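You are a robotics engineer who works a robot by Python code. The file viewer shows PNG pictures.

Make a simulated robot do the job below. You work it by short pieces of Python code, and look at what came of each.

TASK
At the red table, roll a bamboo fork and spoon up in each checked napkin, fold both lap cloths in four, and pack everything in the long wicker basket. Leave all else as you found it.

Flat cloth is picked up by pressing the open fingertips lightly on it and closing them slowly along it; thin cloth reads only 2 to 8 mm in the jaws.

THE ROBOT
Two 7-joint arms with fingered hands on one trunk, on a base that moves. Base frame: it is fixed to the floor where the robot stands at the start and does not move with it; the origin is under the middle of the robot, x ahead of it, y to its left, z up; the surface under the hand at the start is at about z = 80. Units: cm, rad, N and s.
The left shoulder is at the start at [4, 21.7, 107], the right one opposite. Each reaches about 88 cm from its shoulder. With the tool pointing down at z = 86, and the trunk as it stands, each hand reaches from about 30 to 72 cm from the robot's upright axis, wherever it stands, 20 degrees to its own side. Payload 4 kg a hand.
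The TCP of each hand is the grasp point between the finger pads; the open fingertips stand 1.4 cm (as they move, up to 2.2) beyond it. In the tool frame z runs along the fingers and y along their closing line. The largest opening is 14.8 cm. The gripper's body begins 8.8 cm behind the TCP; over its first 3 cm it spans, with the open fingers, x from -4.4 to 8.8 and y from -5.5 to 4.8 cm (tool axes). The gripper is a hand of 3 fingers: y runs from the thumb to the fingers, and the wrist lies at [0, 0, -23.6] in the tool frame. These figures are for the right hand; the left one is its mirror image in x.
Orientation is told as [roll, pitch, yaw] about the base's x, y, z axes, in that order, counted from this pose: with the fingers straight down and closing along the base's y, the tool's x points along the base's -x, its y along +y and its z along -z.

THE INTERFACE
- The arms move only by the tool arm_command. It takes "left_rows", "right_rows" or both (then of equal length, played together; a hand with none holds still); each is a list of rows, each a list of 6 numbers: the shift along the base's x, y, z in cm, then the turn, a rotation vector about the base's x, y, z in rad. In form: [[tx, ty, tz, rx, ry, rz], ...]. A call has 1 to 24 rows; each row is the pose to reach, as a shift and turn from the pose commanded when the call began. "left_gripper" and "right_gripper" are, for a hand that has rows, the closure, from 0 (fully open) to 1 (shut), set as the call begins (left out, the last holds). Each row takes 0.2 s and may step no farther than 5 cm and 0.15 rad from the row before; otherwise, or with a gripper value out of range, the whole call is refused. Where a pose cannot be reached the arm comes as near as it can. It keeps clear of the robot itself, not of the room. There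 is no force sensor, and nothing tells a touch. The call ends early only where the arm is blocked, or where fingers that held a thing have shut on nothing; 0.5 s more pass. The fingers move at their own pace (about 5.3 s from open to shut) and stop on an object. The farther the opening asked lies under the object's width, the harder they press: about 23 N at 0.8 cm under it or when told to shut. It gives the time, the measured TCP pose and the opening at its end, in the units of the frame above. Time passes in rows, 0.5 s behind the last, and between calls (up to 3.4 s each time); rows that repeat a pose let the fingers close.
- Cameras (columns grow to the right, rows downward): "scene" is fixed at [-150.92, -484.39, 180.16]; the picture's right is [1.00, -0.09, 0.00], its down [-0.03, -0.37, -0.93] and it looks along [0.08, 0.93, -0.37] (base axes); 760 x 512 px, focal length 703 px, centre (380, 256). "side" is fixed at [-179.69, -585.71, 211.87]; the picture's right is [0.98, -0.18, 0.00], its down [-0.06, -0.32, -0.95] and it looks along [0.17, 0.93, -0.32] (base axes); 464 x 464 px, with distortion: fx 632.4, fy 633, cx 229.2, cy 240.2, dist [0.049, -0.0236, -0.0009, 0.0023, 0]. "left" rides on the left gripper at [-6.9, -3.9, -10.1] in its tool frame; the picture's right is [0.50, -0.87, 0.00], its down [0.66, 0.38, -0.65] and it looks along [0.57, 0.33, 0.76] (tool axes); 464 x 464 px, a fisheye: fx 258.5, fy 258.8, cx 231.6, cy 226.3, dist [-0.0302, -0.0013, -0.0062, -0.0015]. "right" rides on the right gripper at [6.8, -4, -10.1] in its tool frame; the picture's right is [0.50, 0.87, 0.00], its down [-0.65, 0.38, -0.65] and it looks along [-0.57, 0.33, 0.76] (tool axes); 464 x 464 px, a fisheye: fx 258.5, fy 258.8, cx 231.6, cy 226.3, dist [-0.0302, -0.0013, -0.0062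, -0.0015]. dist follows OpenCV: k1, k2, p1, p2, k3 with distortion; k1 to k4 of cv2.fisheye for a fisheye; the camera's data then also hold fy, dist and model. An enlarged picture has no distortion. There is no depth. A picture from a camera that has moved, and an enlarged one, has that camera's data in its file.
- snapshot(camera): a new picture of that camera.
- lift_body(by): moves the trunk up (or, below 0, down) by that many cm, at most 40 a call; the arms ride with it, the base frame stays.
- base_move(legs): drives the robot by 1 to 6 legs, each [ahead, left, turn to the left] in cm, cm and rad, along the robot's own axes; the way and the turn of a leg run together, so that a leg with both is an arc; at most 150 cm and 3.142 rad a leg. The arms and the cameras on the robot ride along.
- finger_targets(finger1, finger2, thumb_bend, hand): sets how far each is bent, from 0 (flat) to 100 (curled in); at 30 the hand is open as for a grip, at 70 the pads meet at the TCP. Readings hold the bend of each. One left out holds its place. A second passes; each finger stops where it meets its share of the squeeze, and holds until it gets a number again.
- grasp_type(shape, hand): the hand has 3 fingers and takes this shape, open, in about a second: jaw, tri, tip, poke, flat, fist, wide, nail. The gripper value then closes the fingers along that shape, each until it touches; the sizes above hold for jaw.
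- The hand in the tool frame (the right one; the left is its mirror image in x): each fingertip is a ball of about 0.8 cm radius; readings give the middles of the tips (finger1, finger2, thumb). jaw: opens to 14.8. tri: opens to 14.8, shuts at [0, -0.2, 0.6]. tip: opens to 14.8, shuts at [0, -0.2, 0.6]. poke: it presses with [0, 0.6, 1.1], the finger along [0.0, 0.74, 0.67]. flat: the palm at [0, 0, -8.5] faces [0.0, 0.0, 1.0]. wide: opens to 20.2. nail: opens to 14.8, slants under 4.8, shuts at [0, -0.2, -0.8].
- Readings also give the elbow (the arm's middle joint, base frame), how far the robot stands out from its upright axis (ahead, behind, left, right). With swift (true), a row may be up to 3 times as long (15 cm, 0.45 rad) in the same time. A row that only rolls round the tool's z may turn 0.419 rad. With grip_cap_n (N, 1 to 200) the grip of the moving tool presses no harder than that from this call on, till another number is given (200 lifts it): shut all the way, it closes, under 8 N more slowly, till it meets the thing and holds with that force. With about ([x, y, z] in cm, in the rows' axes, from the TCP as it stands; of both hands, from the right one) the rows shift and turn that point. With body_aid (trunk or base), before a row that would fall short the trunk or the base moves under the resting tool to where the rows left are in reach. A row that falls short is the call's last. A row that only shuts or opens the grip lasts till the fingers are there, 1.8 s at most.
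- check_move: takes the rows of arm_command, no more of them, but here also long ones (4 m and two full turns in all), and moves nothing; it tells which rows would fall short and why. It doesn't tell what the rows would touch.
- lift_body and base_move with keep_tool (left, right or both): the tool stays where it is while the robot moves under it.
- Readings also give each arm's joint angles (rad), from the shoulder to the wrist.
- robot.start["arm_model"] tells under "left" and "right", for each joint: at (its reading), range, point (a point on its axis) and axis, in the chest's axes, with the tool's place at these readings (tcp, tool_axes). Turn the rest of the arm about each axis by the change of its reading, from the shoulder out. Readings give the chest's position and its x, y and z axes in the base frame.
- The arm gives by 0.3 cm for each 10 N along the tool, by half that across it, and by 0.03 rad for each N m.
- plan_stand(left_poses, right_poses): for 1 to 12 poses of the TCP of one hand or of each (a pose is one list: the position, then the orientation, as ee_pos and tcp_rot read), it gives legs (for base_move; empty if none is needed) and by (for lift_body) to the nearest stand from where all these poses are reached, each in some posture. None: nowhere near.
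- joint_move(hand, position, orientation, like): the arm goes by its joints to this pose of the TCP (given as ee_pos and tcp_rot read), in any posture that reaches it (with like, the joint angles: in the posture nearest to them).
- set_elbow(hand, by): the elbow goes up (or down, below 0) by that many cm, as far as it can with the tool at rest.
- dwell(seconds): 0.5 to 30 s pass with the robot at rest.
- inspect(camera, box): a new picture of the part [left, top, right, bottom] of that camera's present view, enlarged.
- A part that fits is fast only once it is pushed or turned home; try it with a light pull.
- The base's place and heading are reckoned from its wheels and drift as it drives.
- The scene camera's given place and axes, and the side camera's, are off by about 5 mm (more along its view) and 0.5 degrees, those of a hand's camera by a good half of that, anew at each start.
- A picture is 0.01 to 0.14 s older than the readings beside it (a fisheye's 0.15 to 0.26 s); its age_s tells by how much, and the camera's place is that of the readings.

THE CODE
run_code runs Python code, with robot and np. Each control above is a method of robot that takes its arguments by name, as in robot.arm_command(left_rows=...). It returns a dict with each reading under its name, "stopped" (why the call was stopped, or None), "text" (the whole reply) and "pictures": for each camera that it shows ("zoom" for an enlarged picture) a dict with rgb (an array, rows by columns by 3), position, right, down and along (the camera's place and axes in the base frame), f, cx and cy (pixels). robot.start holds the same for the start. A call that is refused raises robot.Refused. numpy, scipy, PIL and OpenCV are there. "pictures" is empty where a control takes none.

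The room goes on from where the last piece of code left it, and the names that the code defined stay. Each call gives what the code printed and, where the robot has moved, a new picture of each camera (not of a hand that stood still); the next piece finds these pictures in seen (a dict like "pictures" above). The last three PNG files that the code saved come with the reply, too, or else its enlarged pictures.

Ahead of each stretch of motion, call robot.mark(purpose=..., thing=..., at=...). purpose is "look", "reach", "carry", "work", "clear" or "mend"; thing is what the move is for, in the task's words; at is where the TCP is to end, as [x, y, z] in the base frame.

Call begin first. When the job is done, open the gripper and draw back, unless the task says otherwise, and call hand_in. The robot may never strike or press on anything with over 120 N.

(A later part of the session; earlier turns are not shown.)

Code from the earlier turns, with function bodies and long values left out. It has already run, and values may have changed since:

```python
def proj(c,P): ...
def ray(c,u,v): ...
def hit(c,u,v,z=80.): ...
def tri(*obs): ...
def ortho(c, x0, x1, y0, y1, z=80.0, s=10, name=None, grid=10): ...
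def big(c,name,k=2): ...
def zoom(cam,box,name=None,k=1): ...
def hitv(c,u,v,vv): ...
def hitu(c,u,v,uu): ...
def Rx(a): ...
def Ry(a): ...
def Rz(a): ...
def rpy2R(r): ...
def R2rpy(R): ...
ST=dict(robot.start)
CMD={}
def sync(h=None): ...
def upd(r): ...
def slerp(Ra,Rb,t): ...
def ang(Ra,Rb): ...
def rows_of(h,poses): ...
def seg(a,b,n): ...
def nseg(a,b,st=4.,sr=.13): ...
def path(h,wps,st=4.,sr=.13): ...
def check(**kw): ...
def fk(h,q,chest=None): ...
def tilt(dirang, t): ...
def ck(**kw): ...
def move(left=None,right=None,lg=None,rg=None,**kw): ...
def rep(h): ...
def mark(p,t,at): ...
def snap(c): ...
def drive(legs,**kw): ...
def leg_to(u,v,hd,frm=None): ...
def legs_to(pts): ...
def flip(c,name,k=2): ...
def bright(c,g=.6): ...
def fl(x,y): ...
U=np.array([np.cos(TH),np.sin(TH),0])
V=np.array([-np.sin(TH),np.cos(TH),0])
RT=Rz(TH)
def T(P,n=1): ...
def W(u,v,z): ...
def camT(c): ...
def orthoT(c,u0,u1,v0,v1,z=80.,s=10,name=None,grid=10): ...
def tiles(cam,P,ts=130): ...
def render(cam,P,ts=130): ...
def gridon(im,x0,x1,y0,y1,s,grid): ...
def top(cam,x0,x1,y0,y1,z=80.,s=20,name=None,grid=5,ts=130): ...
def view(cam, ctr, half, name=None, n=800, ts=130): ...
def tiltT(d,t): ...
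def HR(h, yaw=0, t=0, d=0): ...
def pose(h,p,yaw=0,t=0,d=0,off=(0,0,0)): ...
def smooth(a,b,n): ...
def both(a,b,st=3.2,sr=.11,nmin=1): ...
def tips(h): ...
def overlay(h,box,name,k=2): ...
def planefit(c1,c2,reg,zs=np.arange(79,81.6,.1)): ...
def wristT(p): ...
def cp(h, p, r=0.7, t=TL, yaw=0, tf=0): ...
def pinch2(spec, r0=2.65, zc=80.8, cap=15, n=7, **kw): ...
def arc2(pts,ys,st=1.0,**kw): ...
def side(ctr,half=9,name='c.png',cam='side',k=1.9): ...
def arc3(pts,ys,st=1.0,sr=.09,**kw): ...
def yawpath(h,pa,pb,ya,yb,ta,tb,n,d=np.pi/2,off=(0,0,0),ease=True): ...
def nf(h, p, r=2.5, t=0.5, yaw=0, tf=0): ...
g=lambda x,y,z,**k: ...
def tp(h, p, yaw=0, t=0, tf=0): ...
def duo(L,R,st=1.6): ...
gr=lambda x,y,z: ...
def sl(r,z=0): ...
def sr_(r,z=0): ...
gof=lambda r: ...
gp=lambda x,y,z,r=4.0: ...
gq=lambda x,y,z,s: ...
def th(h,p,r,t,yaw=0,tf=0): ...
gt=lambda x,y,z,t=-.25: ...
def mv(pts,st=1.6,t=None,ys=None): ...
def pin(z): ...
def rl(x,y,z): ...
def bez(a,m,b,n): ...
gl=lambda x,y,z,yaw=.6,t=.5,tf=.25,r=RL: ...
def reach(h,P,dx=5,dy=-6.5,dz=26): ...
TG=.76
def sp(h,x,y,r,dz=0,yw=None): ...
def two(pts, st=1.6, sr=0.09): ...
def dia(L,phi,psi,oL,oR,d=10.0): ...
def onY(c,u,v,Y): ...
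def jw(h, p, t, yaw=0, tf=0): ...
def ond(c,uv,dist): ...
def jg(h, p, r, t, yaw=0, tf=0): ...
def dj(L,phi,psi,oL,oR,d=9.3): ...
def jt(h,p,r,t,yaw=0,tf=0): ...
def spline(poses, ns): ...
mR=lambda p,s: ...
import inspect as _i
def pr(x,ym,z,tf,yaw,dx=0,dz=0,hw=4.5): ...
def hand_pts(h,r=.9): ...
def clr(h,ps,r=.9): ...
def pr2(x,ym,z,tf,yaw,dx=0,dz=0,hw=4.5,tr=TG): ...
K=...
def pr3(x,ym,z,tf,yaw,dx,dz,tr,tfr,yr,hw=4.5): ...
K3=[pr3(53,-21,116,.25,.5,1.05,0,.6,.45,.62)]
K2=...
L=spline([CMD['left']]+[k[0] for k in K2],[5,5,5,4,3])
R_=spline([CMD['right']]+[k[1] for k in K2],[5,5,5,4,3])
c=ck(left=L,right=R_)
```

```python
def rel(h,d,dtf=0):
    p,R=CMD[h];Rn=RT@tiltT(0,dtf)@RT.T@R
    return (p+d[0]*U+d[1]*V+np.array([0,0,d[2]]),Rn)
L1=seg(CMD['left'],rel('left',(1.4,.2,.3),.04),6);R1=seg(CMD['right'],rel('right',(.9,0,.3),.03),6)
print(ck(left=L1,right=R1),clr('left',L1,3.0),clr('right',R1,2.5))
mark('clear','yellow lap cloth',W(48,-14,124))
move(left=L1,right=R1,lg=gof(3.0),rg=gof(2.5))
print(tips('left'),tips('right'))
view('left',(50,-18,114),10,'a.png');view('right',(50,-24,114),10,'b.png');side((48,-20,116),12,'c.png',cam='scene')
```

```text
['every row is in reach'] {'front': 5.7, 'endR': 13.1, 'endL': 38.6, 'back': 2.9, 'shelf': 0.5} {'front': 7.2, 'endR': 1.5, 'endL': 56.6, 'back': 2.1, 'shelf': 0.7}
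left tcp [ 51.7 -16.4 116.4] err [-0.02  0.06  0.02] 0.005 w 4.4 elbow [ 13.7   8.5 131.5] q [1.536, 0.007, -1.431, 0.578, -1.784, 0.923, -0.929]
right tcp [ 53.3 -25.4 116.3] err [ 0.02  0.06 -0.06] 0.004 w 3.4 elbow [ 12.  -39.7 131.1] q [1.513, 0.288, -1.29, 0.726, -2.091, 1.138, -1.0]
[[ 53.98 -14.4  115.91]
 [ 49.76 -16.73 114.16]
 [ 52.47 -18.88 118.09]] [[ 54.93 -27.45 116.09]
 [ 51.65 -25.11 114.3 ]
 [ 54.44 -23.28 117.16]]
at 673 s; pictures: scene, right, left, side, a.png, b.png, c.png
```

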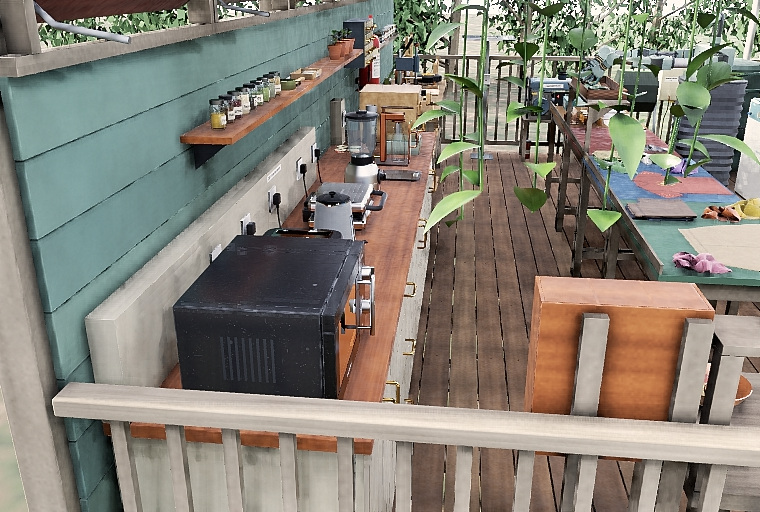

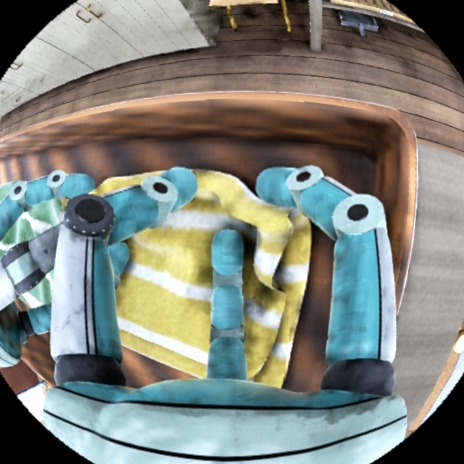

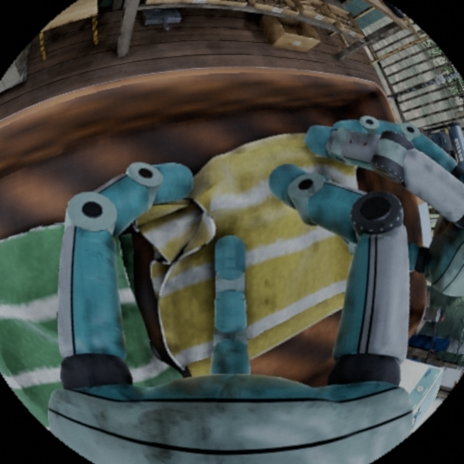

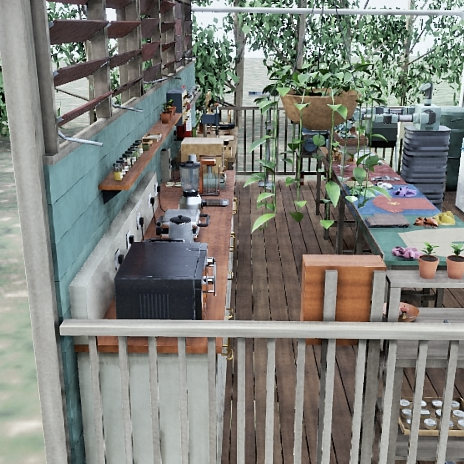

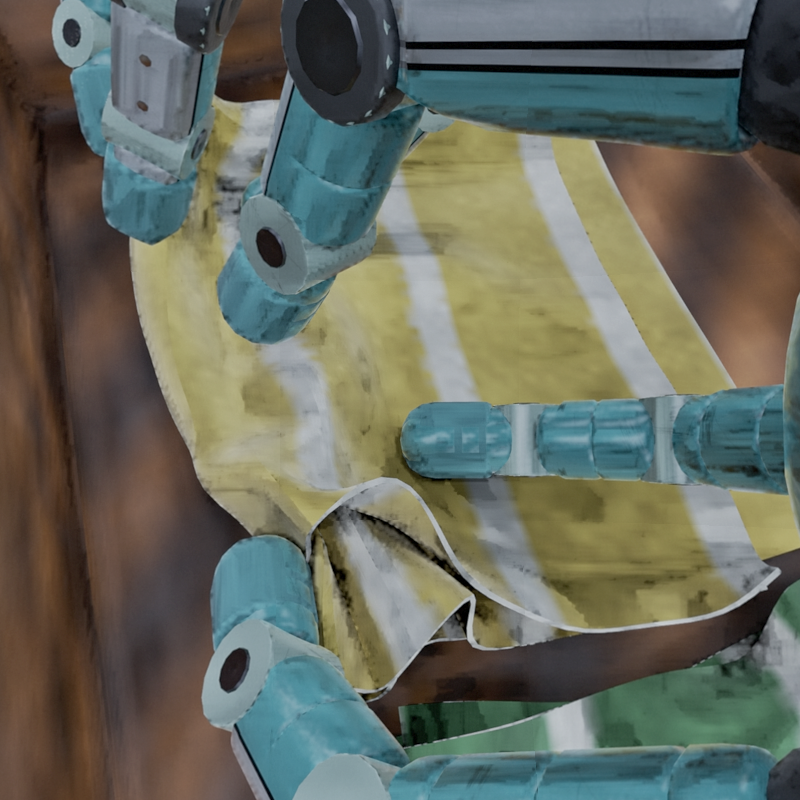

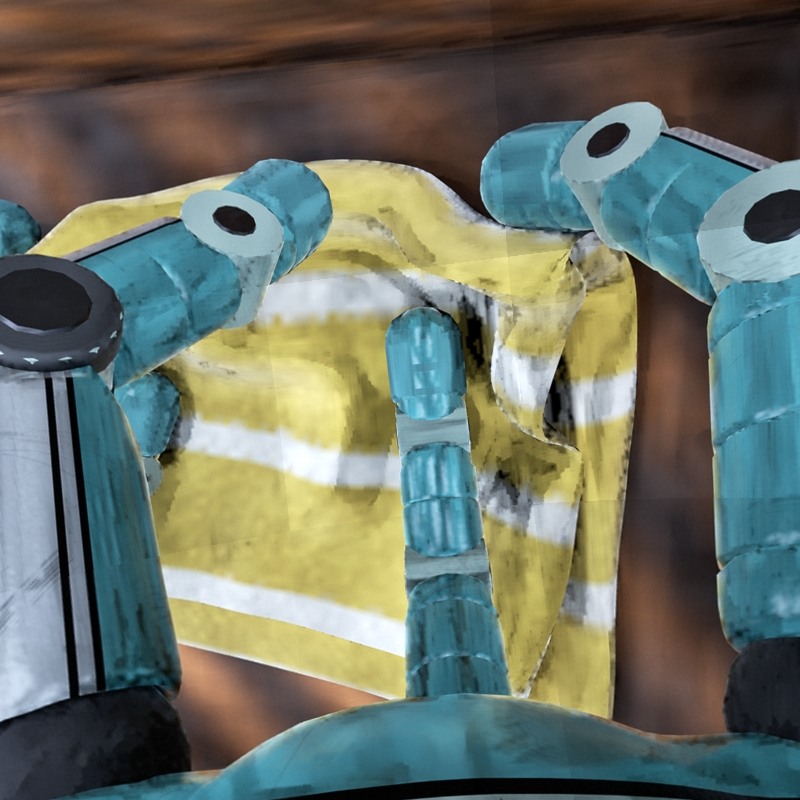

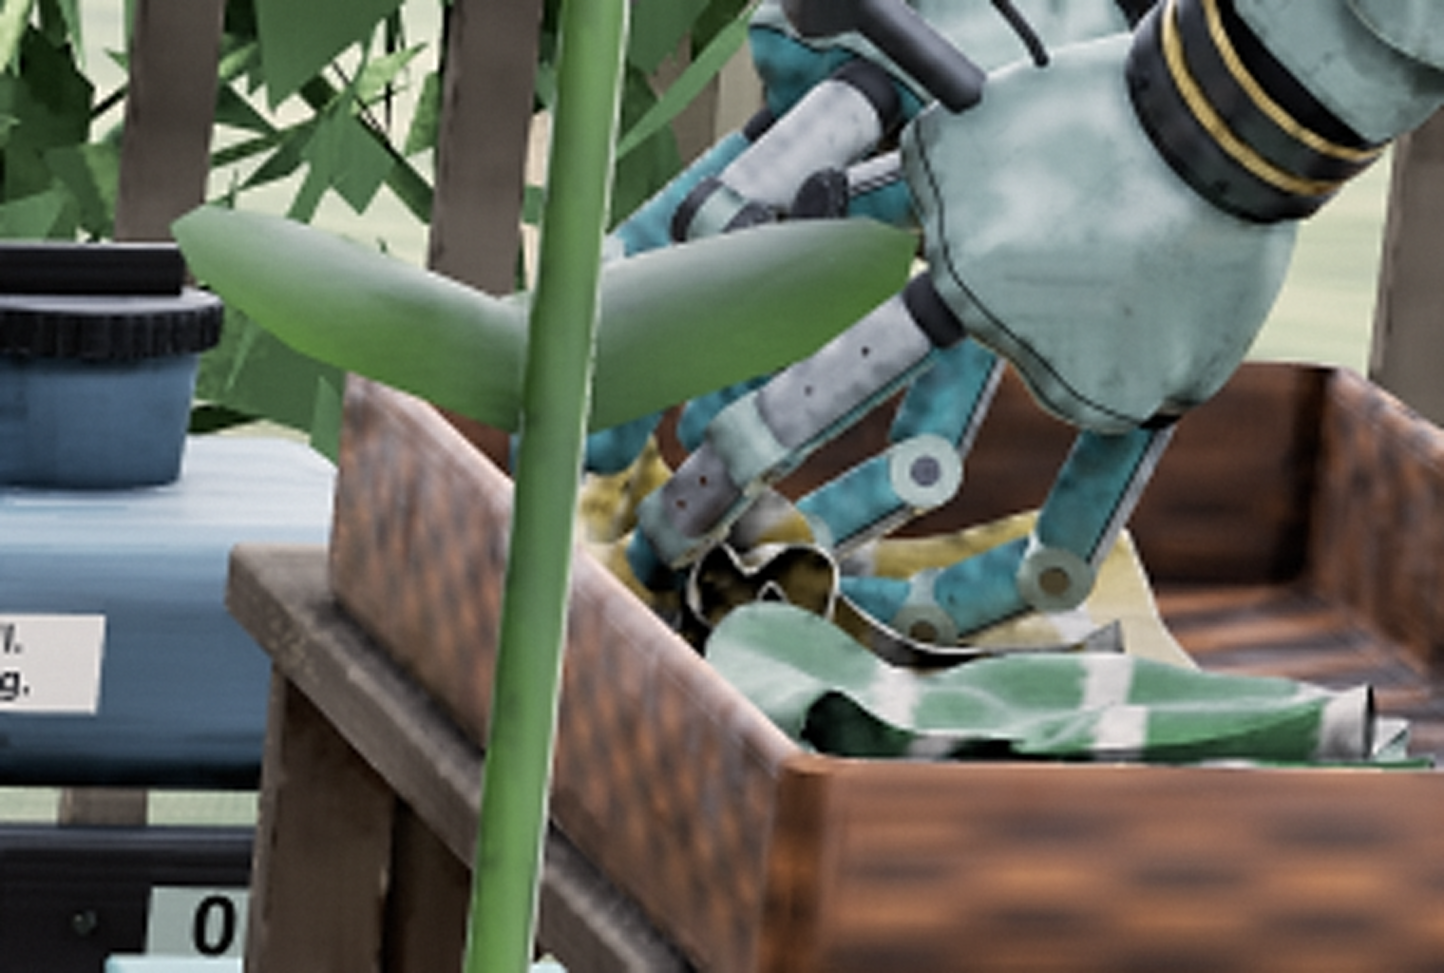

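```python
L1=spline([CMD['left'],rel('left',(1.3,.6,2.2),.07),rel('left',(.6,1.8,6.5),.1),rel('left',(-5,4,11),.0)],[4,3,4])
R1=spline([CMD['right'],rel('right',(.7,0,2.2),.04),rel('right',(0,-.6,6.5),.05),rel('right',(-6,-2,11),-.08)],[4,3,4])
c=ck(left=L1,right=R1);print(c,clr('left',L1,3.0),clr('right',R1,2.5))
if 'every row' in c[0]:
    move(left=L1,right=R1)
    a=top('left',33,61,-36,10,113.3,20,'a.png');b=top('right',33,61,-36,10,113.3,20,'b.png');side((48,-20,116),12,'c.png',cam='scene')
```

```text
['every row is in reach'] {'front': 6.8, 'endR': 13.5, 'endL': 38.5, 'back': 1.7, 'shelf': 1.1} {'front': 8.0, 'endR': 1.9, 'endL': 56.6, 'back': 1.4, 'shelf': 1.4}
left tcp [ 46.7 -12.4 127.4] err [ 0.04  0.04 -0.01] 0.005 w 4.43 elbow [ 12.9  18.  138.2] q [1.73, 0.265, -1.496, 1.072, -1.866, 1.065, -0.63]
right tcp [ 47.3 -27.4 127.4] err [ 0.08  0.07 -0.04] 0.004 w 3.4 elbow [  9.7 -45.2 137.9] q [1.719, 0.447, -1.358, 1.009, -2.07, 1.44, -0.927]
at 676 s; pictures: scene, right, left, side, a.png, b.png, c.png
```

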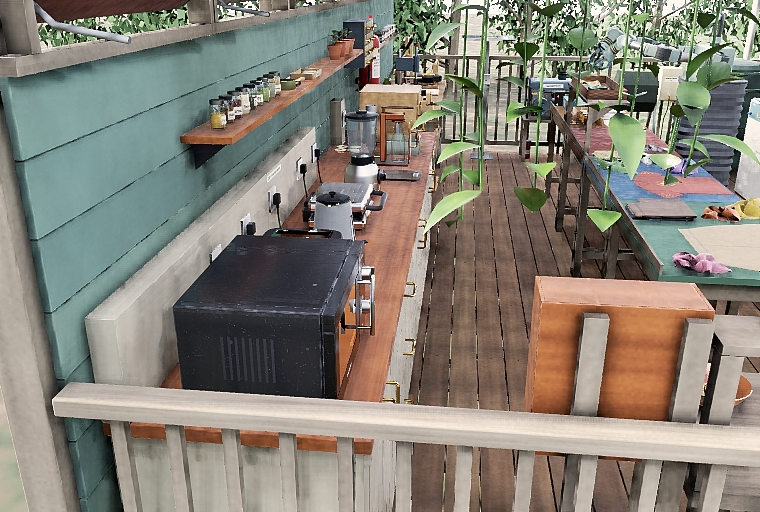

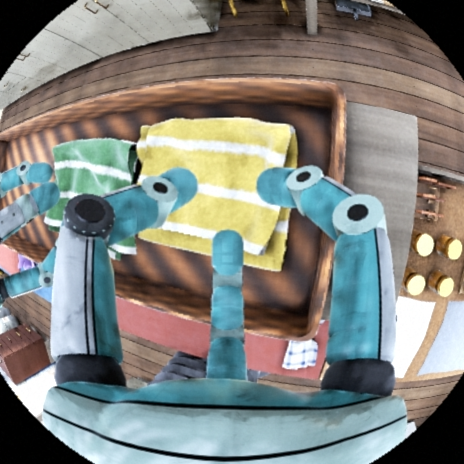

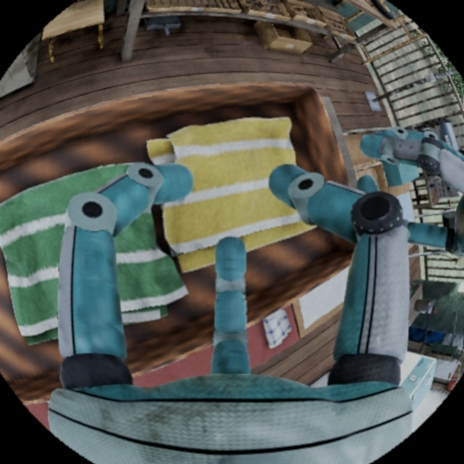

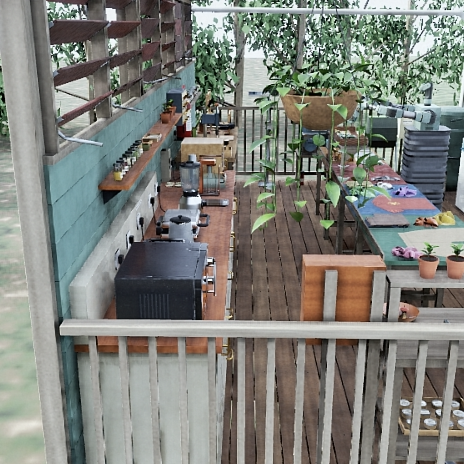

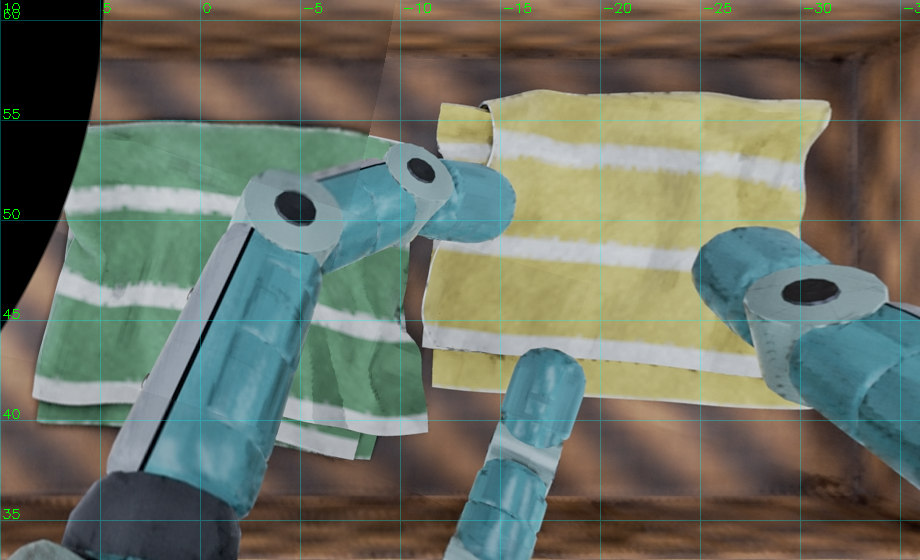

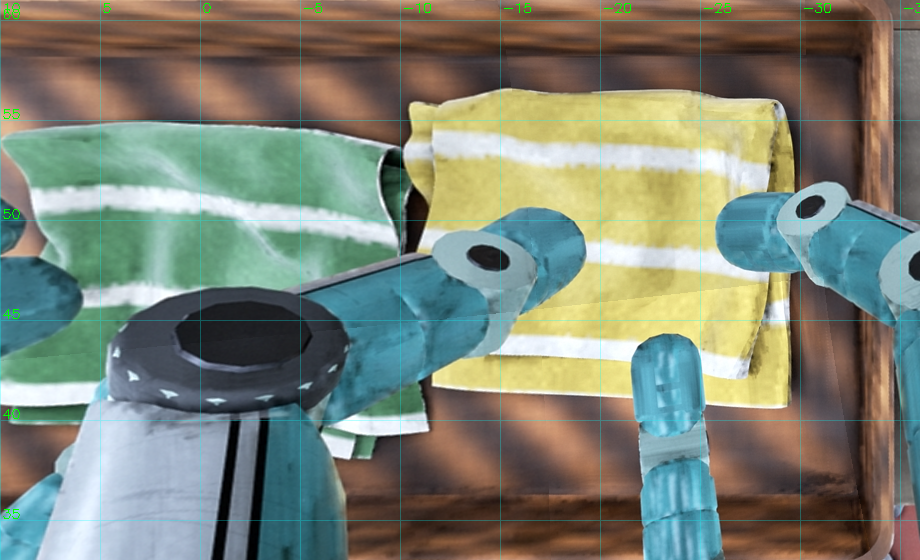

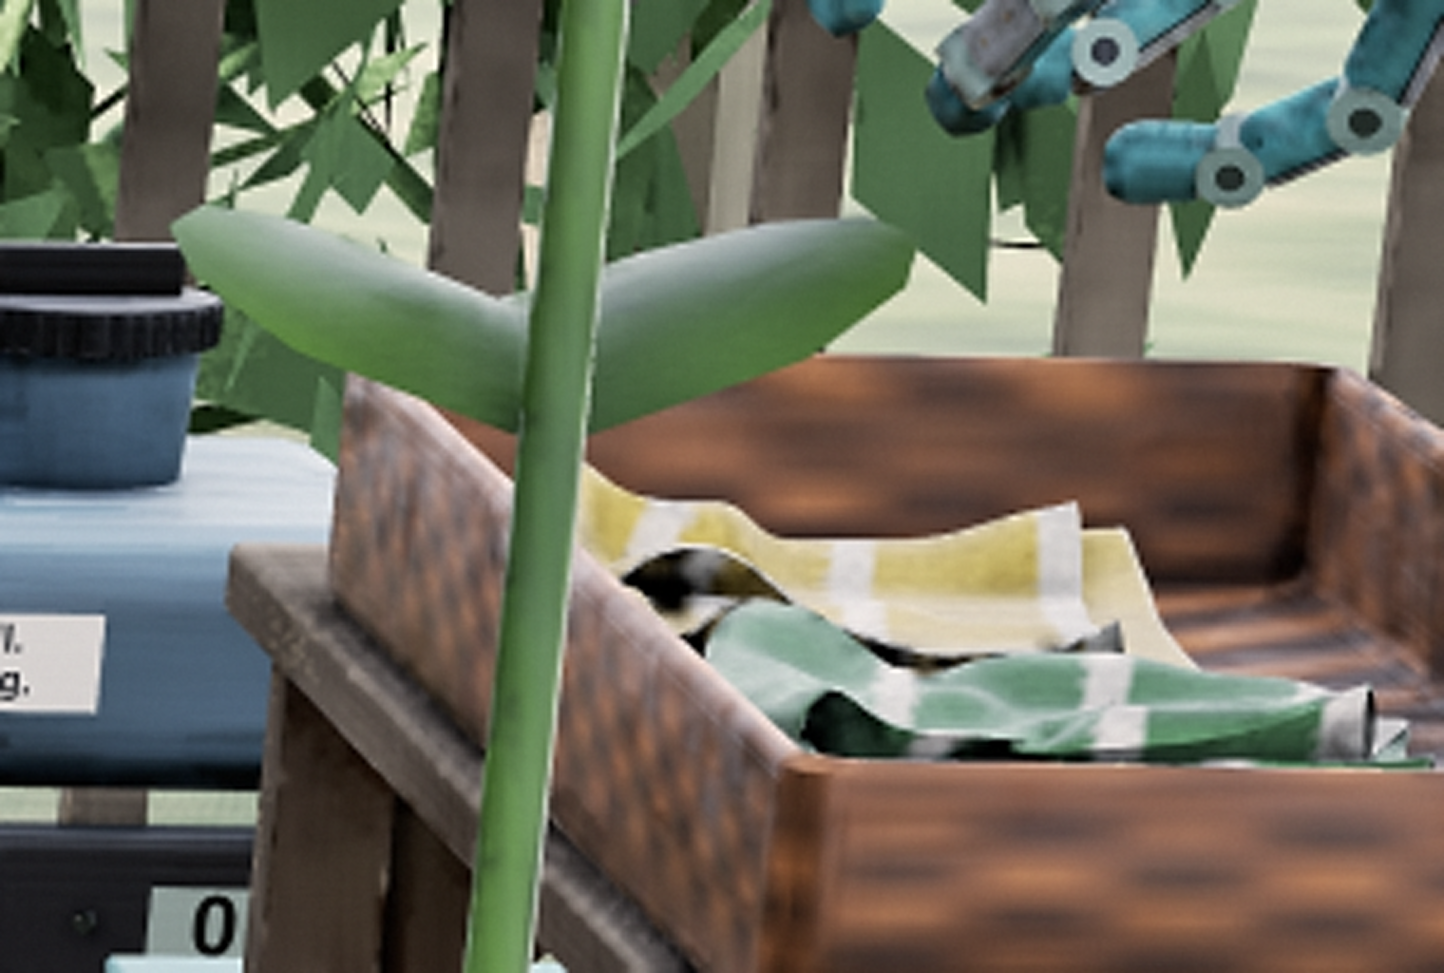

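```python
am=robot.start['arm_model']
for h in('left','right'):
    js=am[h]['joints'] if isinstance(am[h],dict) and 'joints' in am[h] else am[h]
    print(h,[j['range'] for j in js] if isinstance(js,list) else js)
print(ST['stands out'],ST['robot x, y, heading'],T([*ST['robot x, y, heading'][:2],0]))
def rg(h,p,r=2,psi=0,tf=0,t=0):
    # psi=0: thumb inward, closing along Y; psi=+pi/2: thumb far; -pi/2: thumb toward the robot; +-pi: thumb outward. p = gap middle
    s=1 if h=='left' else -1
    R0=cp(h,(0,0,0),0,t=t)[1]
    R=RT@tiltT(0,tf)@Rz(s*psi)@RT.T@R0
    return (W(*p)-R@np.array([0,-r/4,.6]),R)
for h,y in(('left',29.5),('right',-35.5)):
    for nm,ps in(('B',(0,np.pi/2)),('A',(-np.pi+.01,-np.pi/2))):
        seq=[rg(h,(20,y*.8,122),psi=ps[0]*.5,t=.2),rg(h,(16,y,100),psi=ps[0]),rg(h,(16,y,81),psi=ps[0]),rg(h,(16,y,100),psi=ps[0]),rg(h,(22,y*.7,124),psi=ps[1],tf=.2),rg(h,(52 if h=='left' else 46,22 if h=='left' else -3,114),psi=ps[1],tf=.58)]
        print(h,nm,(RT.T@seq[-1][1])[:,1].round(2),ck(**{h:seq}))
```

```text
left {'at': [1.80223, 1.02486, -1.54601, 1.62874, -2.2342, 2.23332, -1.74934], 'range': [[-1.15192, 2.96706], [-0.40143, 2.56563], [-2.56563, 2.56563], [0.03491, 2.51327], [-2.86234, 2.86234], [-2.86234, 2.86234], [-3.00197, 3.00197]], 'point': [[3.76, 14.61, -0.01], [3.76, 21.63, 0.0], [9.3, 30.99, 1.32], [24.69, 51.28, 5.06], [33.42, 48.7, 7.37], [48.43, 37.98, 11.41], [48.45, 37.98, 5.91]], 'axis': [[0.0, -1.0, -0.0003], [-0.2315, -0.0003, 0.9728], [-0.5051, -0.8546, -0.1204], [0.252, -0.0126, -0.9676], [-0.7947, 0.5678, -0.2143], [-0.1551, 0.8523, 0.4996], [-0.0042, -0.0001, 1.0]], 'slides': [False, False, False, False, False, False, False], 'tcp': [48.53, 37.98, -12.15], 'tool_axes': [[-1.0, 0.001, -0.0042], [0.001, 1.0, 0.0001], [0.0042, 0.0001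, -1.0]]}
right {'at': [1.37672, 0.68818, -1.29085, 1.69175, -2.45795, 2.16421, 1.78687], 'range': [[-1.15192, 2.96706], [-0.40143, 2.56563], [-2.56563, 2.56563], [0.03491, 2.51327], [-2.86234, 2.86234], [-2.86234, 2.86234], [-3.00197, 3.00197]], 'point': [[3.76, -14.67, -0.01], [3.76, -21.69, -0.02], [12.07, -28.65, -1.63], [33.42, -42.65, -4.94], [40.85, -37.05, -3.8], [51.35, -21.68, -0.56], [51.37, -21.68, -6.06]], 'axis': [[0.0, -1.0, -0.0003], [-0.1908, 0.0003, -0.9816], [0.7582, -0.6351, -0.1475], [0.0111, -0.2137, 0.9768], [0.5557, 0.8135, 0.1716], [-0.1842, 0.8462, -0.5001], [0.0033, 0.0008, -1.0]], 'slides': [False, False, False, False, False, False, False], 'tcp': [51.43, -21.66, -24.12], 'tool_axes': [[-1.0, -0.0002, -0.0033], [-0.0002, 1.0, 0.0008], [0.0033, 0.0008, -1.0]]}
[78.0, 28.0, 35.0, 42.0] [100.59, -35.99, 2.904] [-27.1  -9.4   0. ]
left B [-0.84  0.   -0.55] ['every row is in reach']
left A [0.84 0.   0.55] ['left hand would fall short: row 1, 2, 6 (row 1: joint 7 at its end (1 is at the shoulder); short by 5.6 cm and 0.244 rad; another posture of the arm reaches the last pose; with body_aid the robot looks for a place from which the rows are in reach)']
right B [-0.84 -0.   -0.55] ['right hand would fall short: row 6 (row 6: the arm would meet the other arm; short by 3.6 cm and 0.035 rad; no clear posture reaches the last pose from here; it does with the base 10.0 cm ahead and 0.0 to the left; it does with the tool turned by [0.052, 0.262, 0.0] rad about the base axes; with body_aid the robot looks for a place from which the rows are in reach)']
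right A [ 0.84 -0.    0.55] ['right hand would fall short: row 6 (row 6: the arm would meet the other arm; short by 5.4 cm and 0.07 rad; no clear posture reaches the last pose from here; it does with the base 10.0 cm ahead and 0.0 to the left; it does with the tool turned by [-0.105, 0.209, 0.105] rad about the base axes; with body_aid the robot looks for a place from which the rows are in reach)']
at 676 s; pictures: scene, side
```

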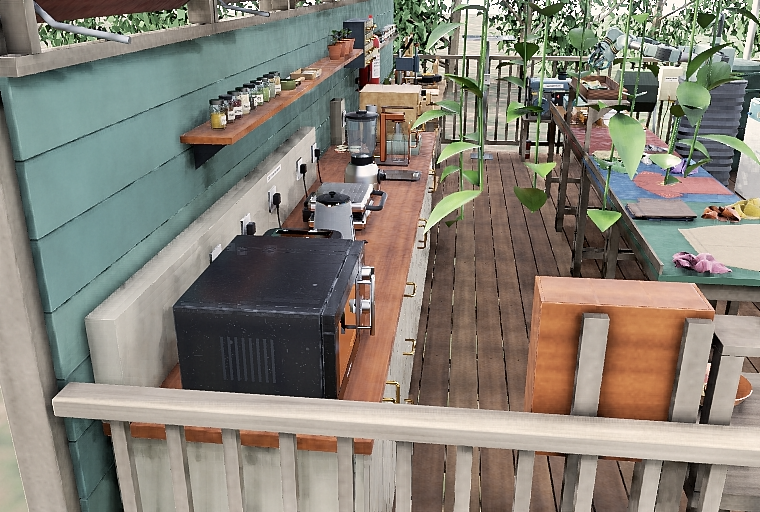

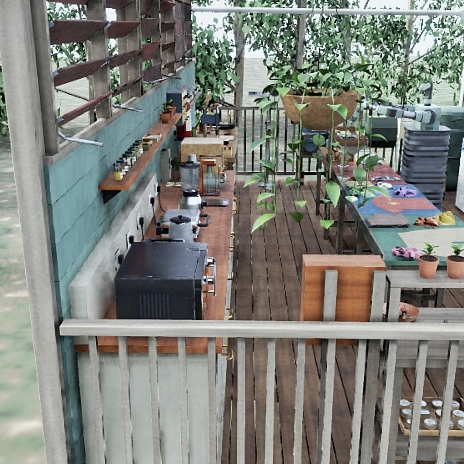

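```python
P={}
for h,y,y1,y2 in(('left',29.5,4,22),('right',-35.5,-31,-34.5)):
    e=rg(h,(16,y,94),r=5.2);a=CMD[h]
    P[h]=spline([a,(W(29,y1,126.5),slerp(a[1],e[1],.35)),(W(18.5,y2,115),slerp(a[1],e[1],.72)),e],[8,8,8])
    print(h,clr(h,P[h],5.2),max(np.linalg.norm(b[0]-a_[0]) for a_,b in zip([a]+P[h][:-1],P[h])))
c=ck(**P);print(c)
if 'every row' in c[0]:
    mark('reach','checked napkin rolls',W(16,29.5,81))
    move(**P,lg=gof(5.2),rg=gof(5.2))
    top('left',0,33,18,44,81,30,'a.png');top('right',0,33,-48,-22,81,30,'b.png')
```

```text
left {'front': 5.4, 'endR': 21.6, 'endL': 12.8, 'back': 12.4, 'shelf': 9.4} 3.1276511319147184
right {'front': 5.6, 'endR': 7.1, 'endL': 59.2, 'back': 12.7, 'shelf': 9.3} 2.749146805971244
['every row is in reach']
left tcp [16.  30.7 94.7] err [0.02 0.06 0.11] 0.004 w 8.8 elbow [ -5.4  44.3 130.7] q [1.569, 1.175, -2.032, 1.815, -2.063, 1.319, -1.25]
right tcp [ 16.  -36.9  94.7] err [0.04 0.07 0.07] 0.004 w 8.83 elbow [ 1.000e-01 -5.860e+01  1.263e+02] q [1.358, 0.901, -1.74, 1.934, -2.285, 1.559, -0.969]
at 682 s; pictures: scene, right, left, side, a.png, b.png
```

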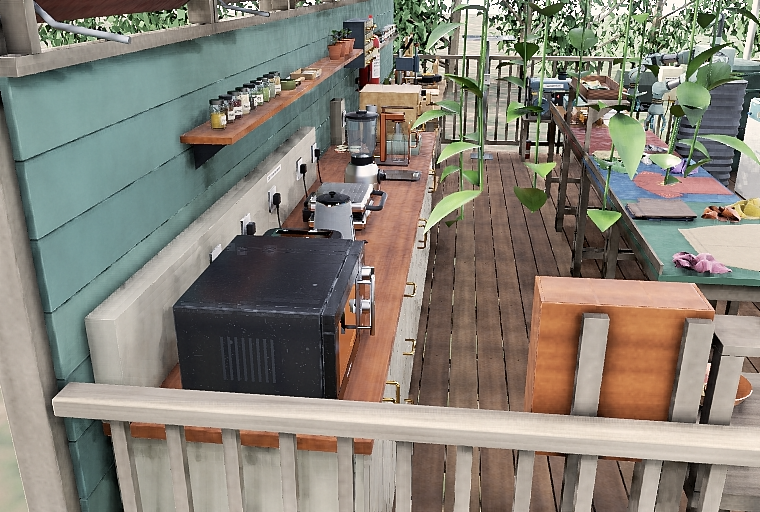

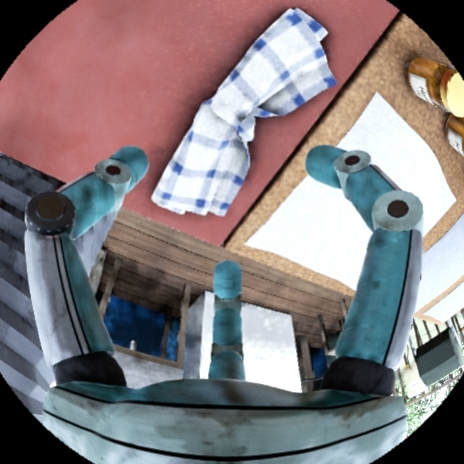

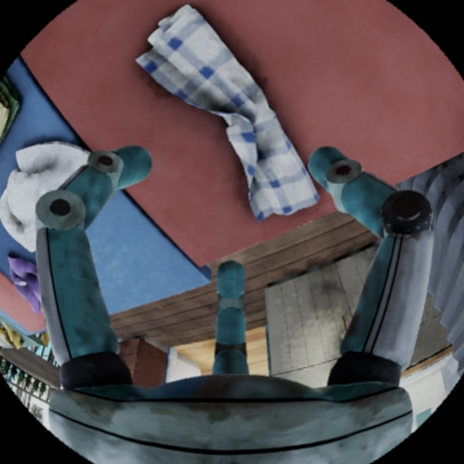

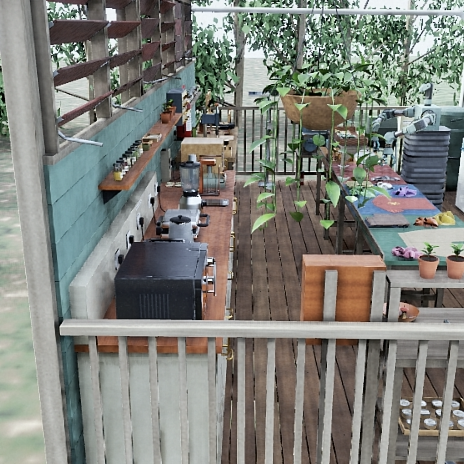

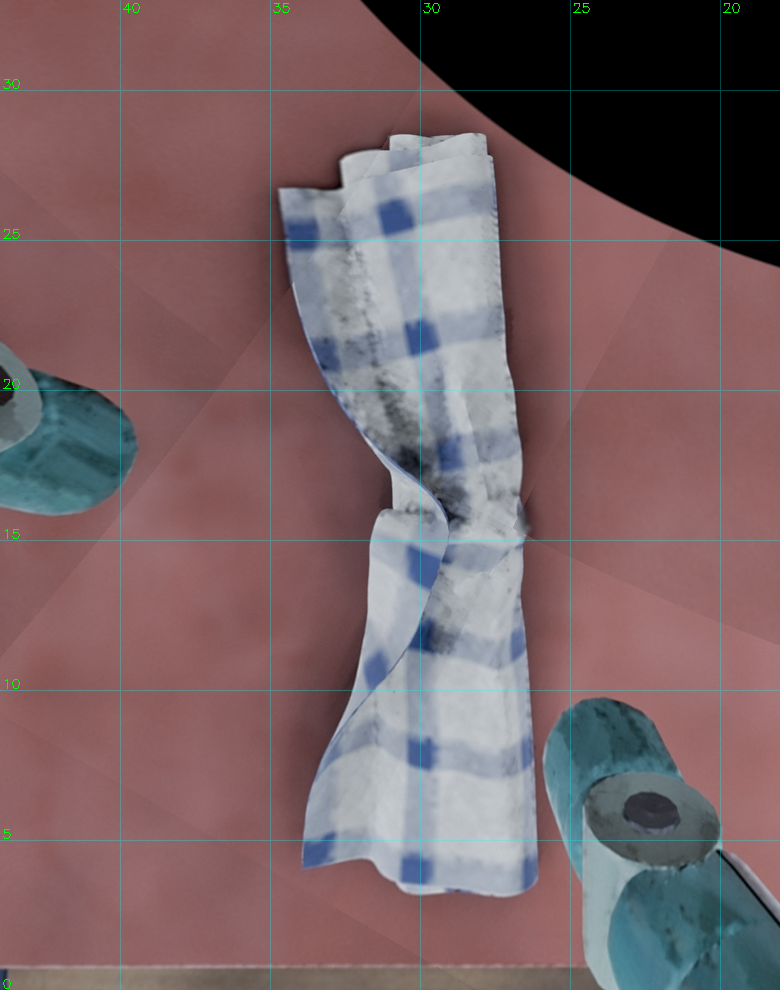

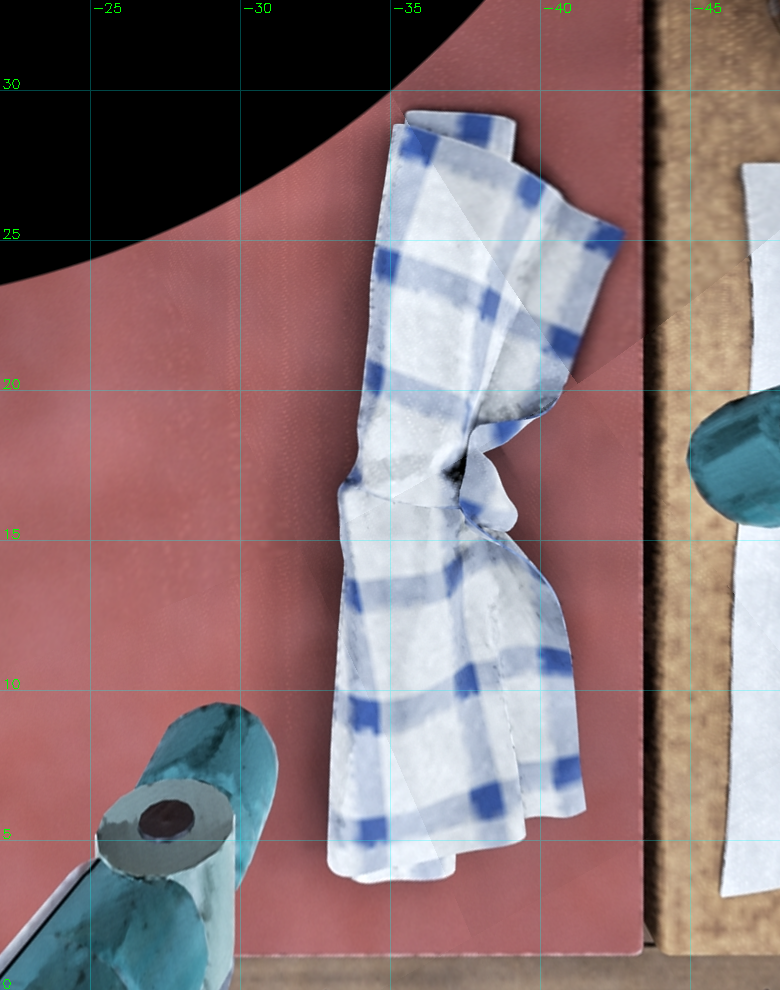

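```python
view('left',(16,30,81),9,'a.png',n=1000);view('right',(16,-37,81),9,'b.png',n=1000);side((16,29,82),14,'c.png',cam='side')
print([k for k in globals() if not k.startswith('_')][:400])
```

```text
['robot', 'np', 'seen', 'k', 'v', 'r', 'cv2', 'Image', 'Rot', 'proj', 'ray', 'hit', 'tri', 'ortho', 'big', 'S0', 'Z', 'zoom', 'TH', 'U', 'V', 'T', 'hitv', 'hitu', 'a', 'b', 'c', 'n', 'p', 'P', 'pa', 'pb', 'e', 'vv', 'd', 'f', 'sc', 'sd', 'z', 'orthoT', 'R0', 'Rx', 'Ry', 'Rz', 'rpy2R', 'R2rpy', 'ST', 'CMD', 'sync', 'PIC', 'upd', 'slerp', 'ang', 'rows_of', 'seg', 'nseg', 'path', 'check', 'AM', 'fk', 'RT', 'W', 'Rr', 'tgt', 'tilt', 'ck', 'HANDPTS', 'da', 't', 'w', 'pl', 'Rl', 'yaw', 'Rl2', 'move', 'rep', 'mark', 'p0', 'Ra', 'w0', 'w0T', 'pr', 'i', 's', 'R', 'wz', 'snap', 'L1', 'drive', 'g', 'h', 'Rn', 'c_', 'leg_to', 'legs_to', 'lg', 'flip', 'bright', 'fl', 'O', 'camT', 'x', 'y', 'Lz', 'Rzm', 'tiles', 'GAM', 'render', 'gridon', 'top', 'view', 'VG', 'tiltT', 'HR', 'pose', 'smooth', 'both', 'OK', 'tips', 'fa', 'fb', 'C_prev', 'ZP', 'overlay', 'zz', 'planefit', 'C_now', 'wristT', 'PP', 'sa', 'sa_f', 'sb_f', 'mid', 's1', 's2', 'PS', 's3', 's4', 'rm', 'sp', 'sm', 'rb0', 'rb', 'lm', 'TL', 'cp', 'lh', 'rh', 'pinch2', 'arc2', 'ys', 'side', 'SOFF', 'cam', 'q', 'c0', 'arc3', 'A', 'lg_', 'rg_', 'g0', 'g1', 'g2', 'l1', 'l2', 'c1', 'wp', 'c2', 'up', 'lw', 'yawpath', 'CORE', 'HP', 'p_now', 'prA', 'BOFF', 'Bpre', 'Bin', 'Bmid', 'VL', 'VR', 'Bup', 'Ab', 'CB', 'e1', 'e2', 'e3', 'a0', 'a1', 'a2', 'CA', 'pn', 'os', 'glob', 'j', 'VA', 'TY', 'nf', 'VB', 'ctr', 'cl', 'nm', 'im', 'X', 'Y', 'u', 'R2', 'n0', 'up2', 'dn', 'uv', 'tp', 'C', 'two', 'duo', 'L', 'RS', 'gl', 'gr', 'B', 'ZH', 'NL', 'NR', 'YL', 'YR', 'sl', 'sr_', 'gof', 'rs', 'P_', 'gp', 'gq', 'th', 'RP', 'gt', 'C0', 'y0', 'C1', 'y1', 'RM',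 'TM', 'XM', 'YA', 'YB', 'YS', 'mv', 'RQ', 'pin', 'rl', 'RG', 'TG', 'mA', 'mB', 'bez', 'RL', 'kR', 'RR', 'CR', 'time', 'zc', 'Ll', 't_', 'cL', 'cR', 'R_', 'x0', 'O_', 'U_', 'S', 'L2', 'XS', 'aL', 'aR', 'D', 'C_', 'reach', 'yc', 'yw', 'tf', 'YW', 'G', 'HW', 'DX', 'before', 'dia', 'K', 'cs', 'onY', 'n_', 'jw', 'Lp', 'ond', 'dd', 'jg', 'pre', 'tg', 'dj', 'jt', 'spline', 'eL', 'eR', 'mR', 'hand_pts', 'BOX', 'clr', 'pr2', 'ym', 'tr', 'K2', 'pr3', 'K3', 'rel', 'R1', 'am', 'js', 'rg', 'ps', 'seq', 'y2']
at 682 s; pictures: a.png, b.png, c.png
```

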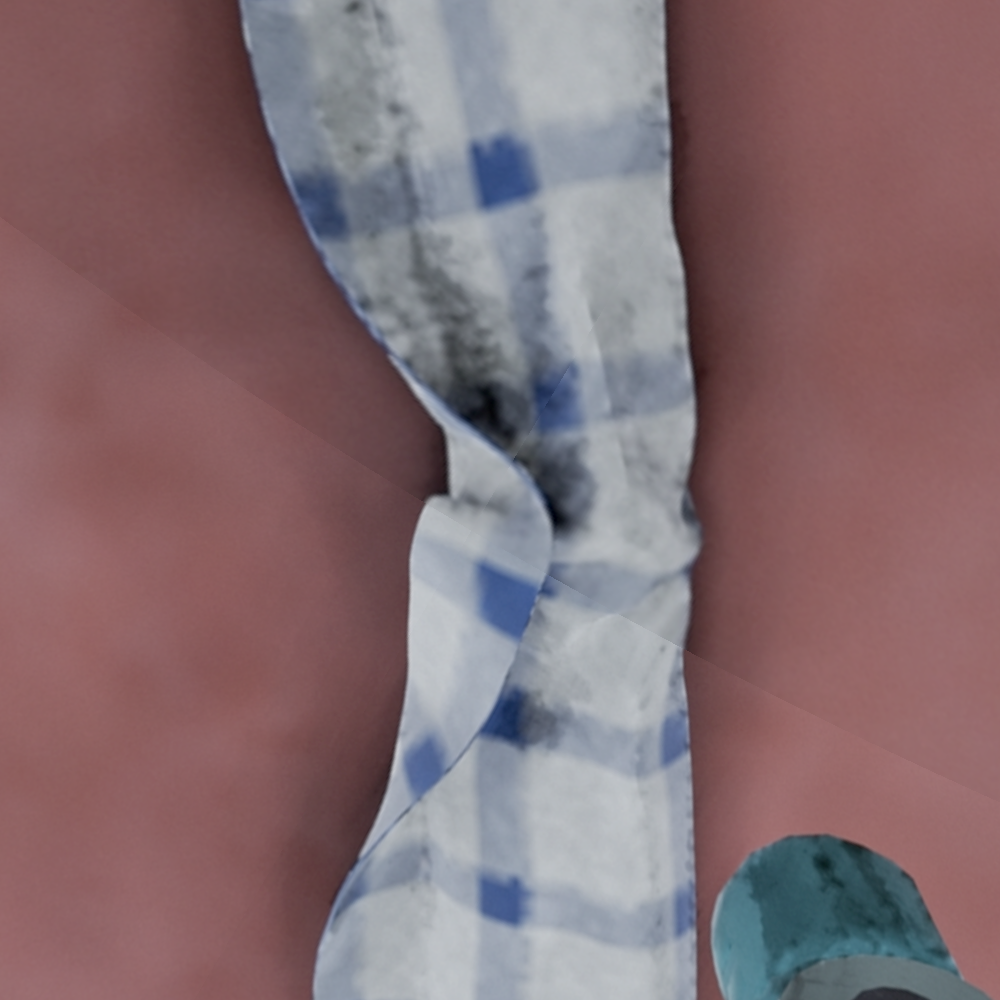

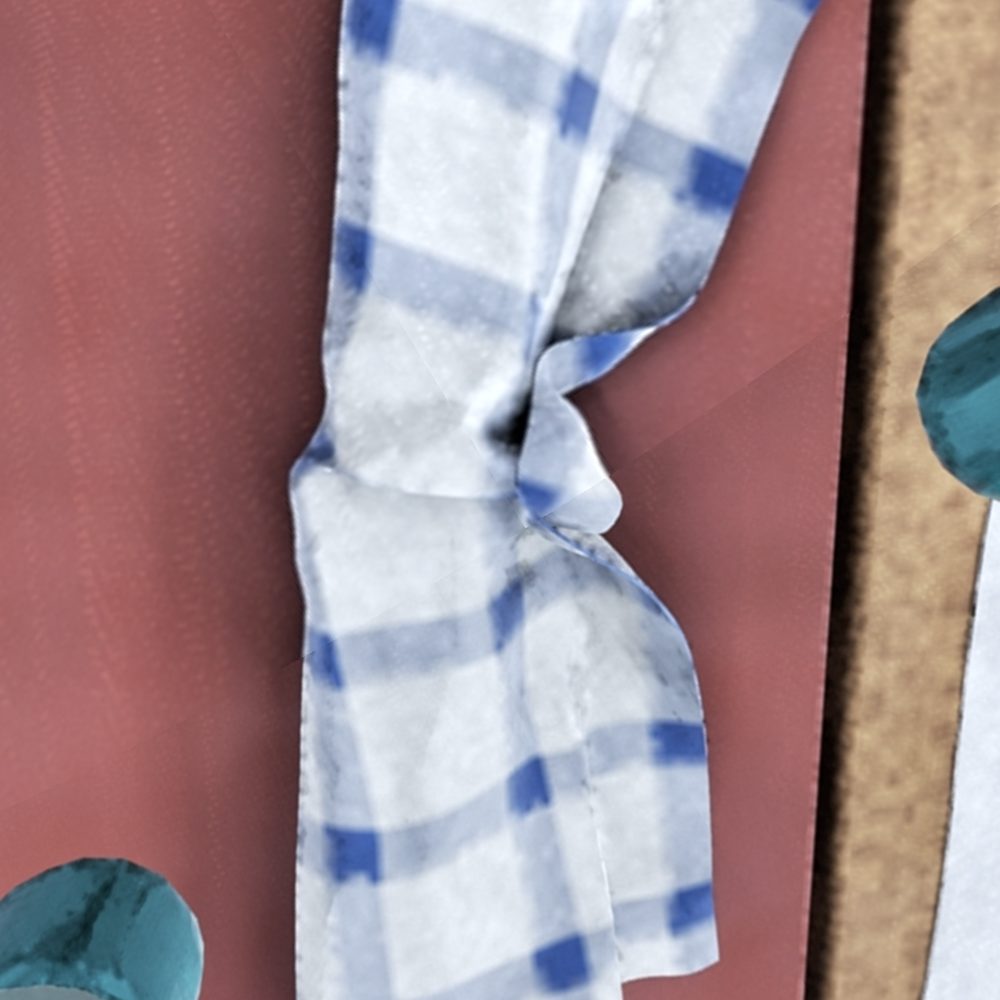

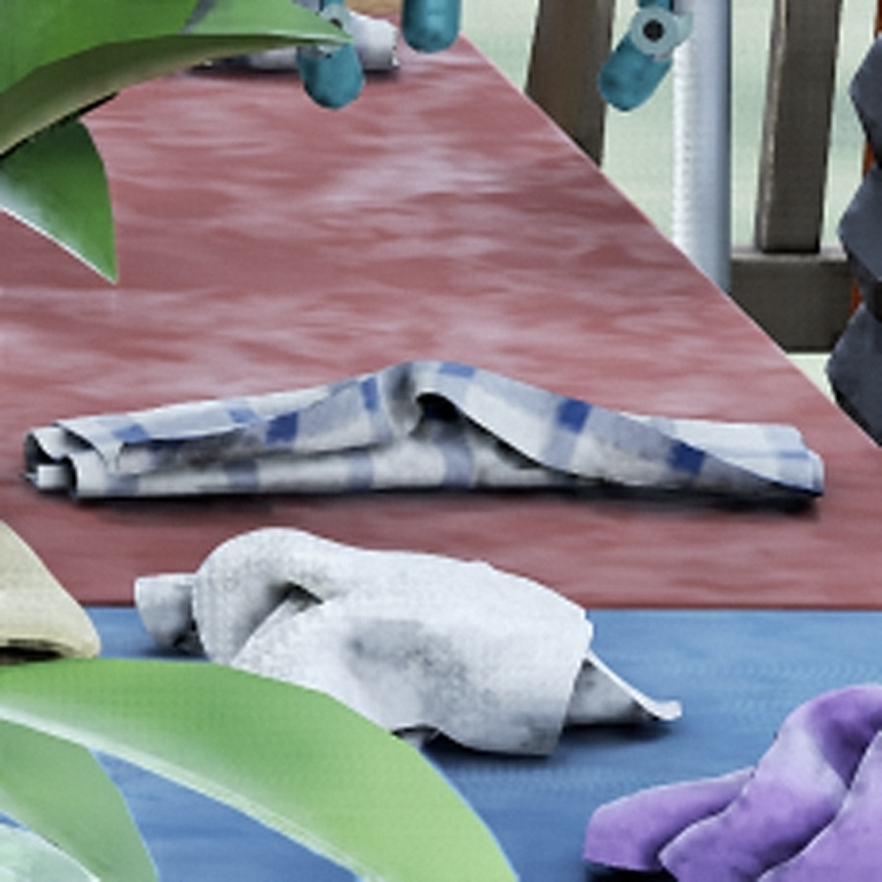

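```python
print({k:v for k,v in ST.items() if 'bend' in k or 'finger' in k})
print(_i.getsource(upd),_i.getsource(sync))
bo=lambda r:30+40*gof(r)
print(bo(5.2),bo(2.6),bo(6.3))
```

```text
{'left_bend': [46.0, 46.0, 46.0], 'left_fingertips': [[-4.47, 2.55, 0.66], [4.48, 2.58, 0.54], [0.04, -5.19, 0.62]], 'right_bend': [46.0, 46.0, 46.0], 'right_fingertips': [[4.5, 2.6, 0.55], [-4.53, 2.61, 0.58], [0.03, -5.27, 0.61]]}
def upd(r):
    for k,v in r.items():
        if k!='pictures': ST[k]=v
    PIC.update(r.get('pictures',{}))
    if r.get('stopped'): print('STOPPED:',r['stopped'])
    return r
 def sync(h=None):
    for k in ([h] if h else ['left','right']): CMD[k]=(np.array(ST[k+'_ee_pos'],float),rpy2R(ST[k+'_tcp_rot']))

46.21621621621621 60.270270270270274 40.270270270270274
at 682 s; pictures: none, as the robot has not moved
```

```python
for h in('left','right'): upd(robot.finger_targets(finger1=60,finger2=60,thumb_bend=40,hand=h))
def pq(h,x,y,z,tf=0,psi=0,t=0):
    R=rg(h,(0,0,0),psi=psi,tf=tf,t=t)[1];return (W(x,y,z)-R@np.array([0,1.3,.6]),R)
Lw=[(16.4,27.4,86.5),(16.4,27.3,83.1),(16.4,31,82.75),(16.5,32.4,82.2),(16.5,32.4,81.1)]
Rw=[(15.3,-35,86.5),(15.2,-35,83.2),(15.3,-38.2,82.85),(16.2,-39.3,82.3),(16.6,-39.3,81.15)]
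ns=[5,4,6,3,3]
L=spline([CMD['left']]+[pq('left',*q) for q in Lw],ns);R_=spline([CMD['right']]+[pq('right',*q) for q in Rw],ns)
print(np.array([T(p[0]) for p in L]).T)
c=ck(left=L,right=R_);print(c)
if 'every row' in c[0]:
    move(left=L[:15],right=R_[:15])
    print(tips('left'),tips('right'),ST['left_bend'],ST['right_bend'])
    view('left',(16,30,81.5),9,'a.png');view('right',(16,-37,81.5),9,'b.png');side((16,29,82),14,'c.png',cam='side')
```

```text
[[16.1 16.2 16.3 16.3 16.4 16.4 16.4 16.4 16.4 16.4 16.4 16.4 16.4 16.4
  16.4 16.4 16.5 16.5 16.5 16.5 16.5]
 [29.8 28.7 27.6 26.7 26.1 25.7 25.5 25.6 26.  26.4 27.  27.8 28.5 29.2
  29.7 30.4 30.8 31.1 31.2 31.2 31.1]
 [93.  91.4 89.8 88.3 87.1 85.9 85.  84.2 83.7 83.5 83.4 83.3 83.4 83.4
  83.4 83.2 83.  82.8 82.5 82.1 81.7]]
['every row is in reach']
left tcp [16.4 29.5 83.4] err [0.04 0.16 0.08] 0.004 w 6.59 elbow [ -1.8  41.2 125. ] q [1.286, 1.019, -2.021, 1.599, -2.065, 1.035, -1.134]
right tcp [ 15.2 -36.9  83.5] err [ 0.07 -0.01  0.06] 0.004 w 6.51 elbow [-1.00e-01 -5.65e+01  1.20e+02] q [1.122, 0.82, -1.761, 1.744, -2.377, 1.337, -0.916]
[[18.75 30.92 82.88]
 [14.13 30.86 82.83]
 [16.46 23.13 82.89]] [[ 17.51 -38.21  83.03]
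 [ 12.94 -38.21  82.92]
 [ 15.25 -30.52  82.9 ]] [60.0, 60.0, 41.0] [60.0, 60.0, 42.0]
at 689 s; pictures: scene, right, left, side, a.png, b.png, c.png
```

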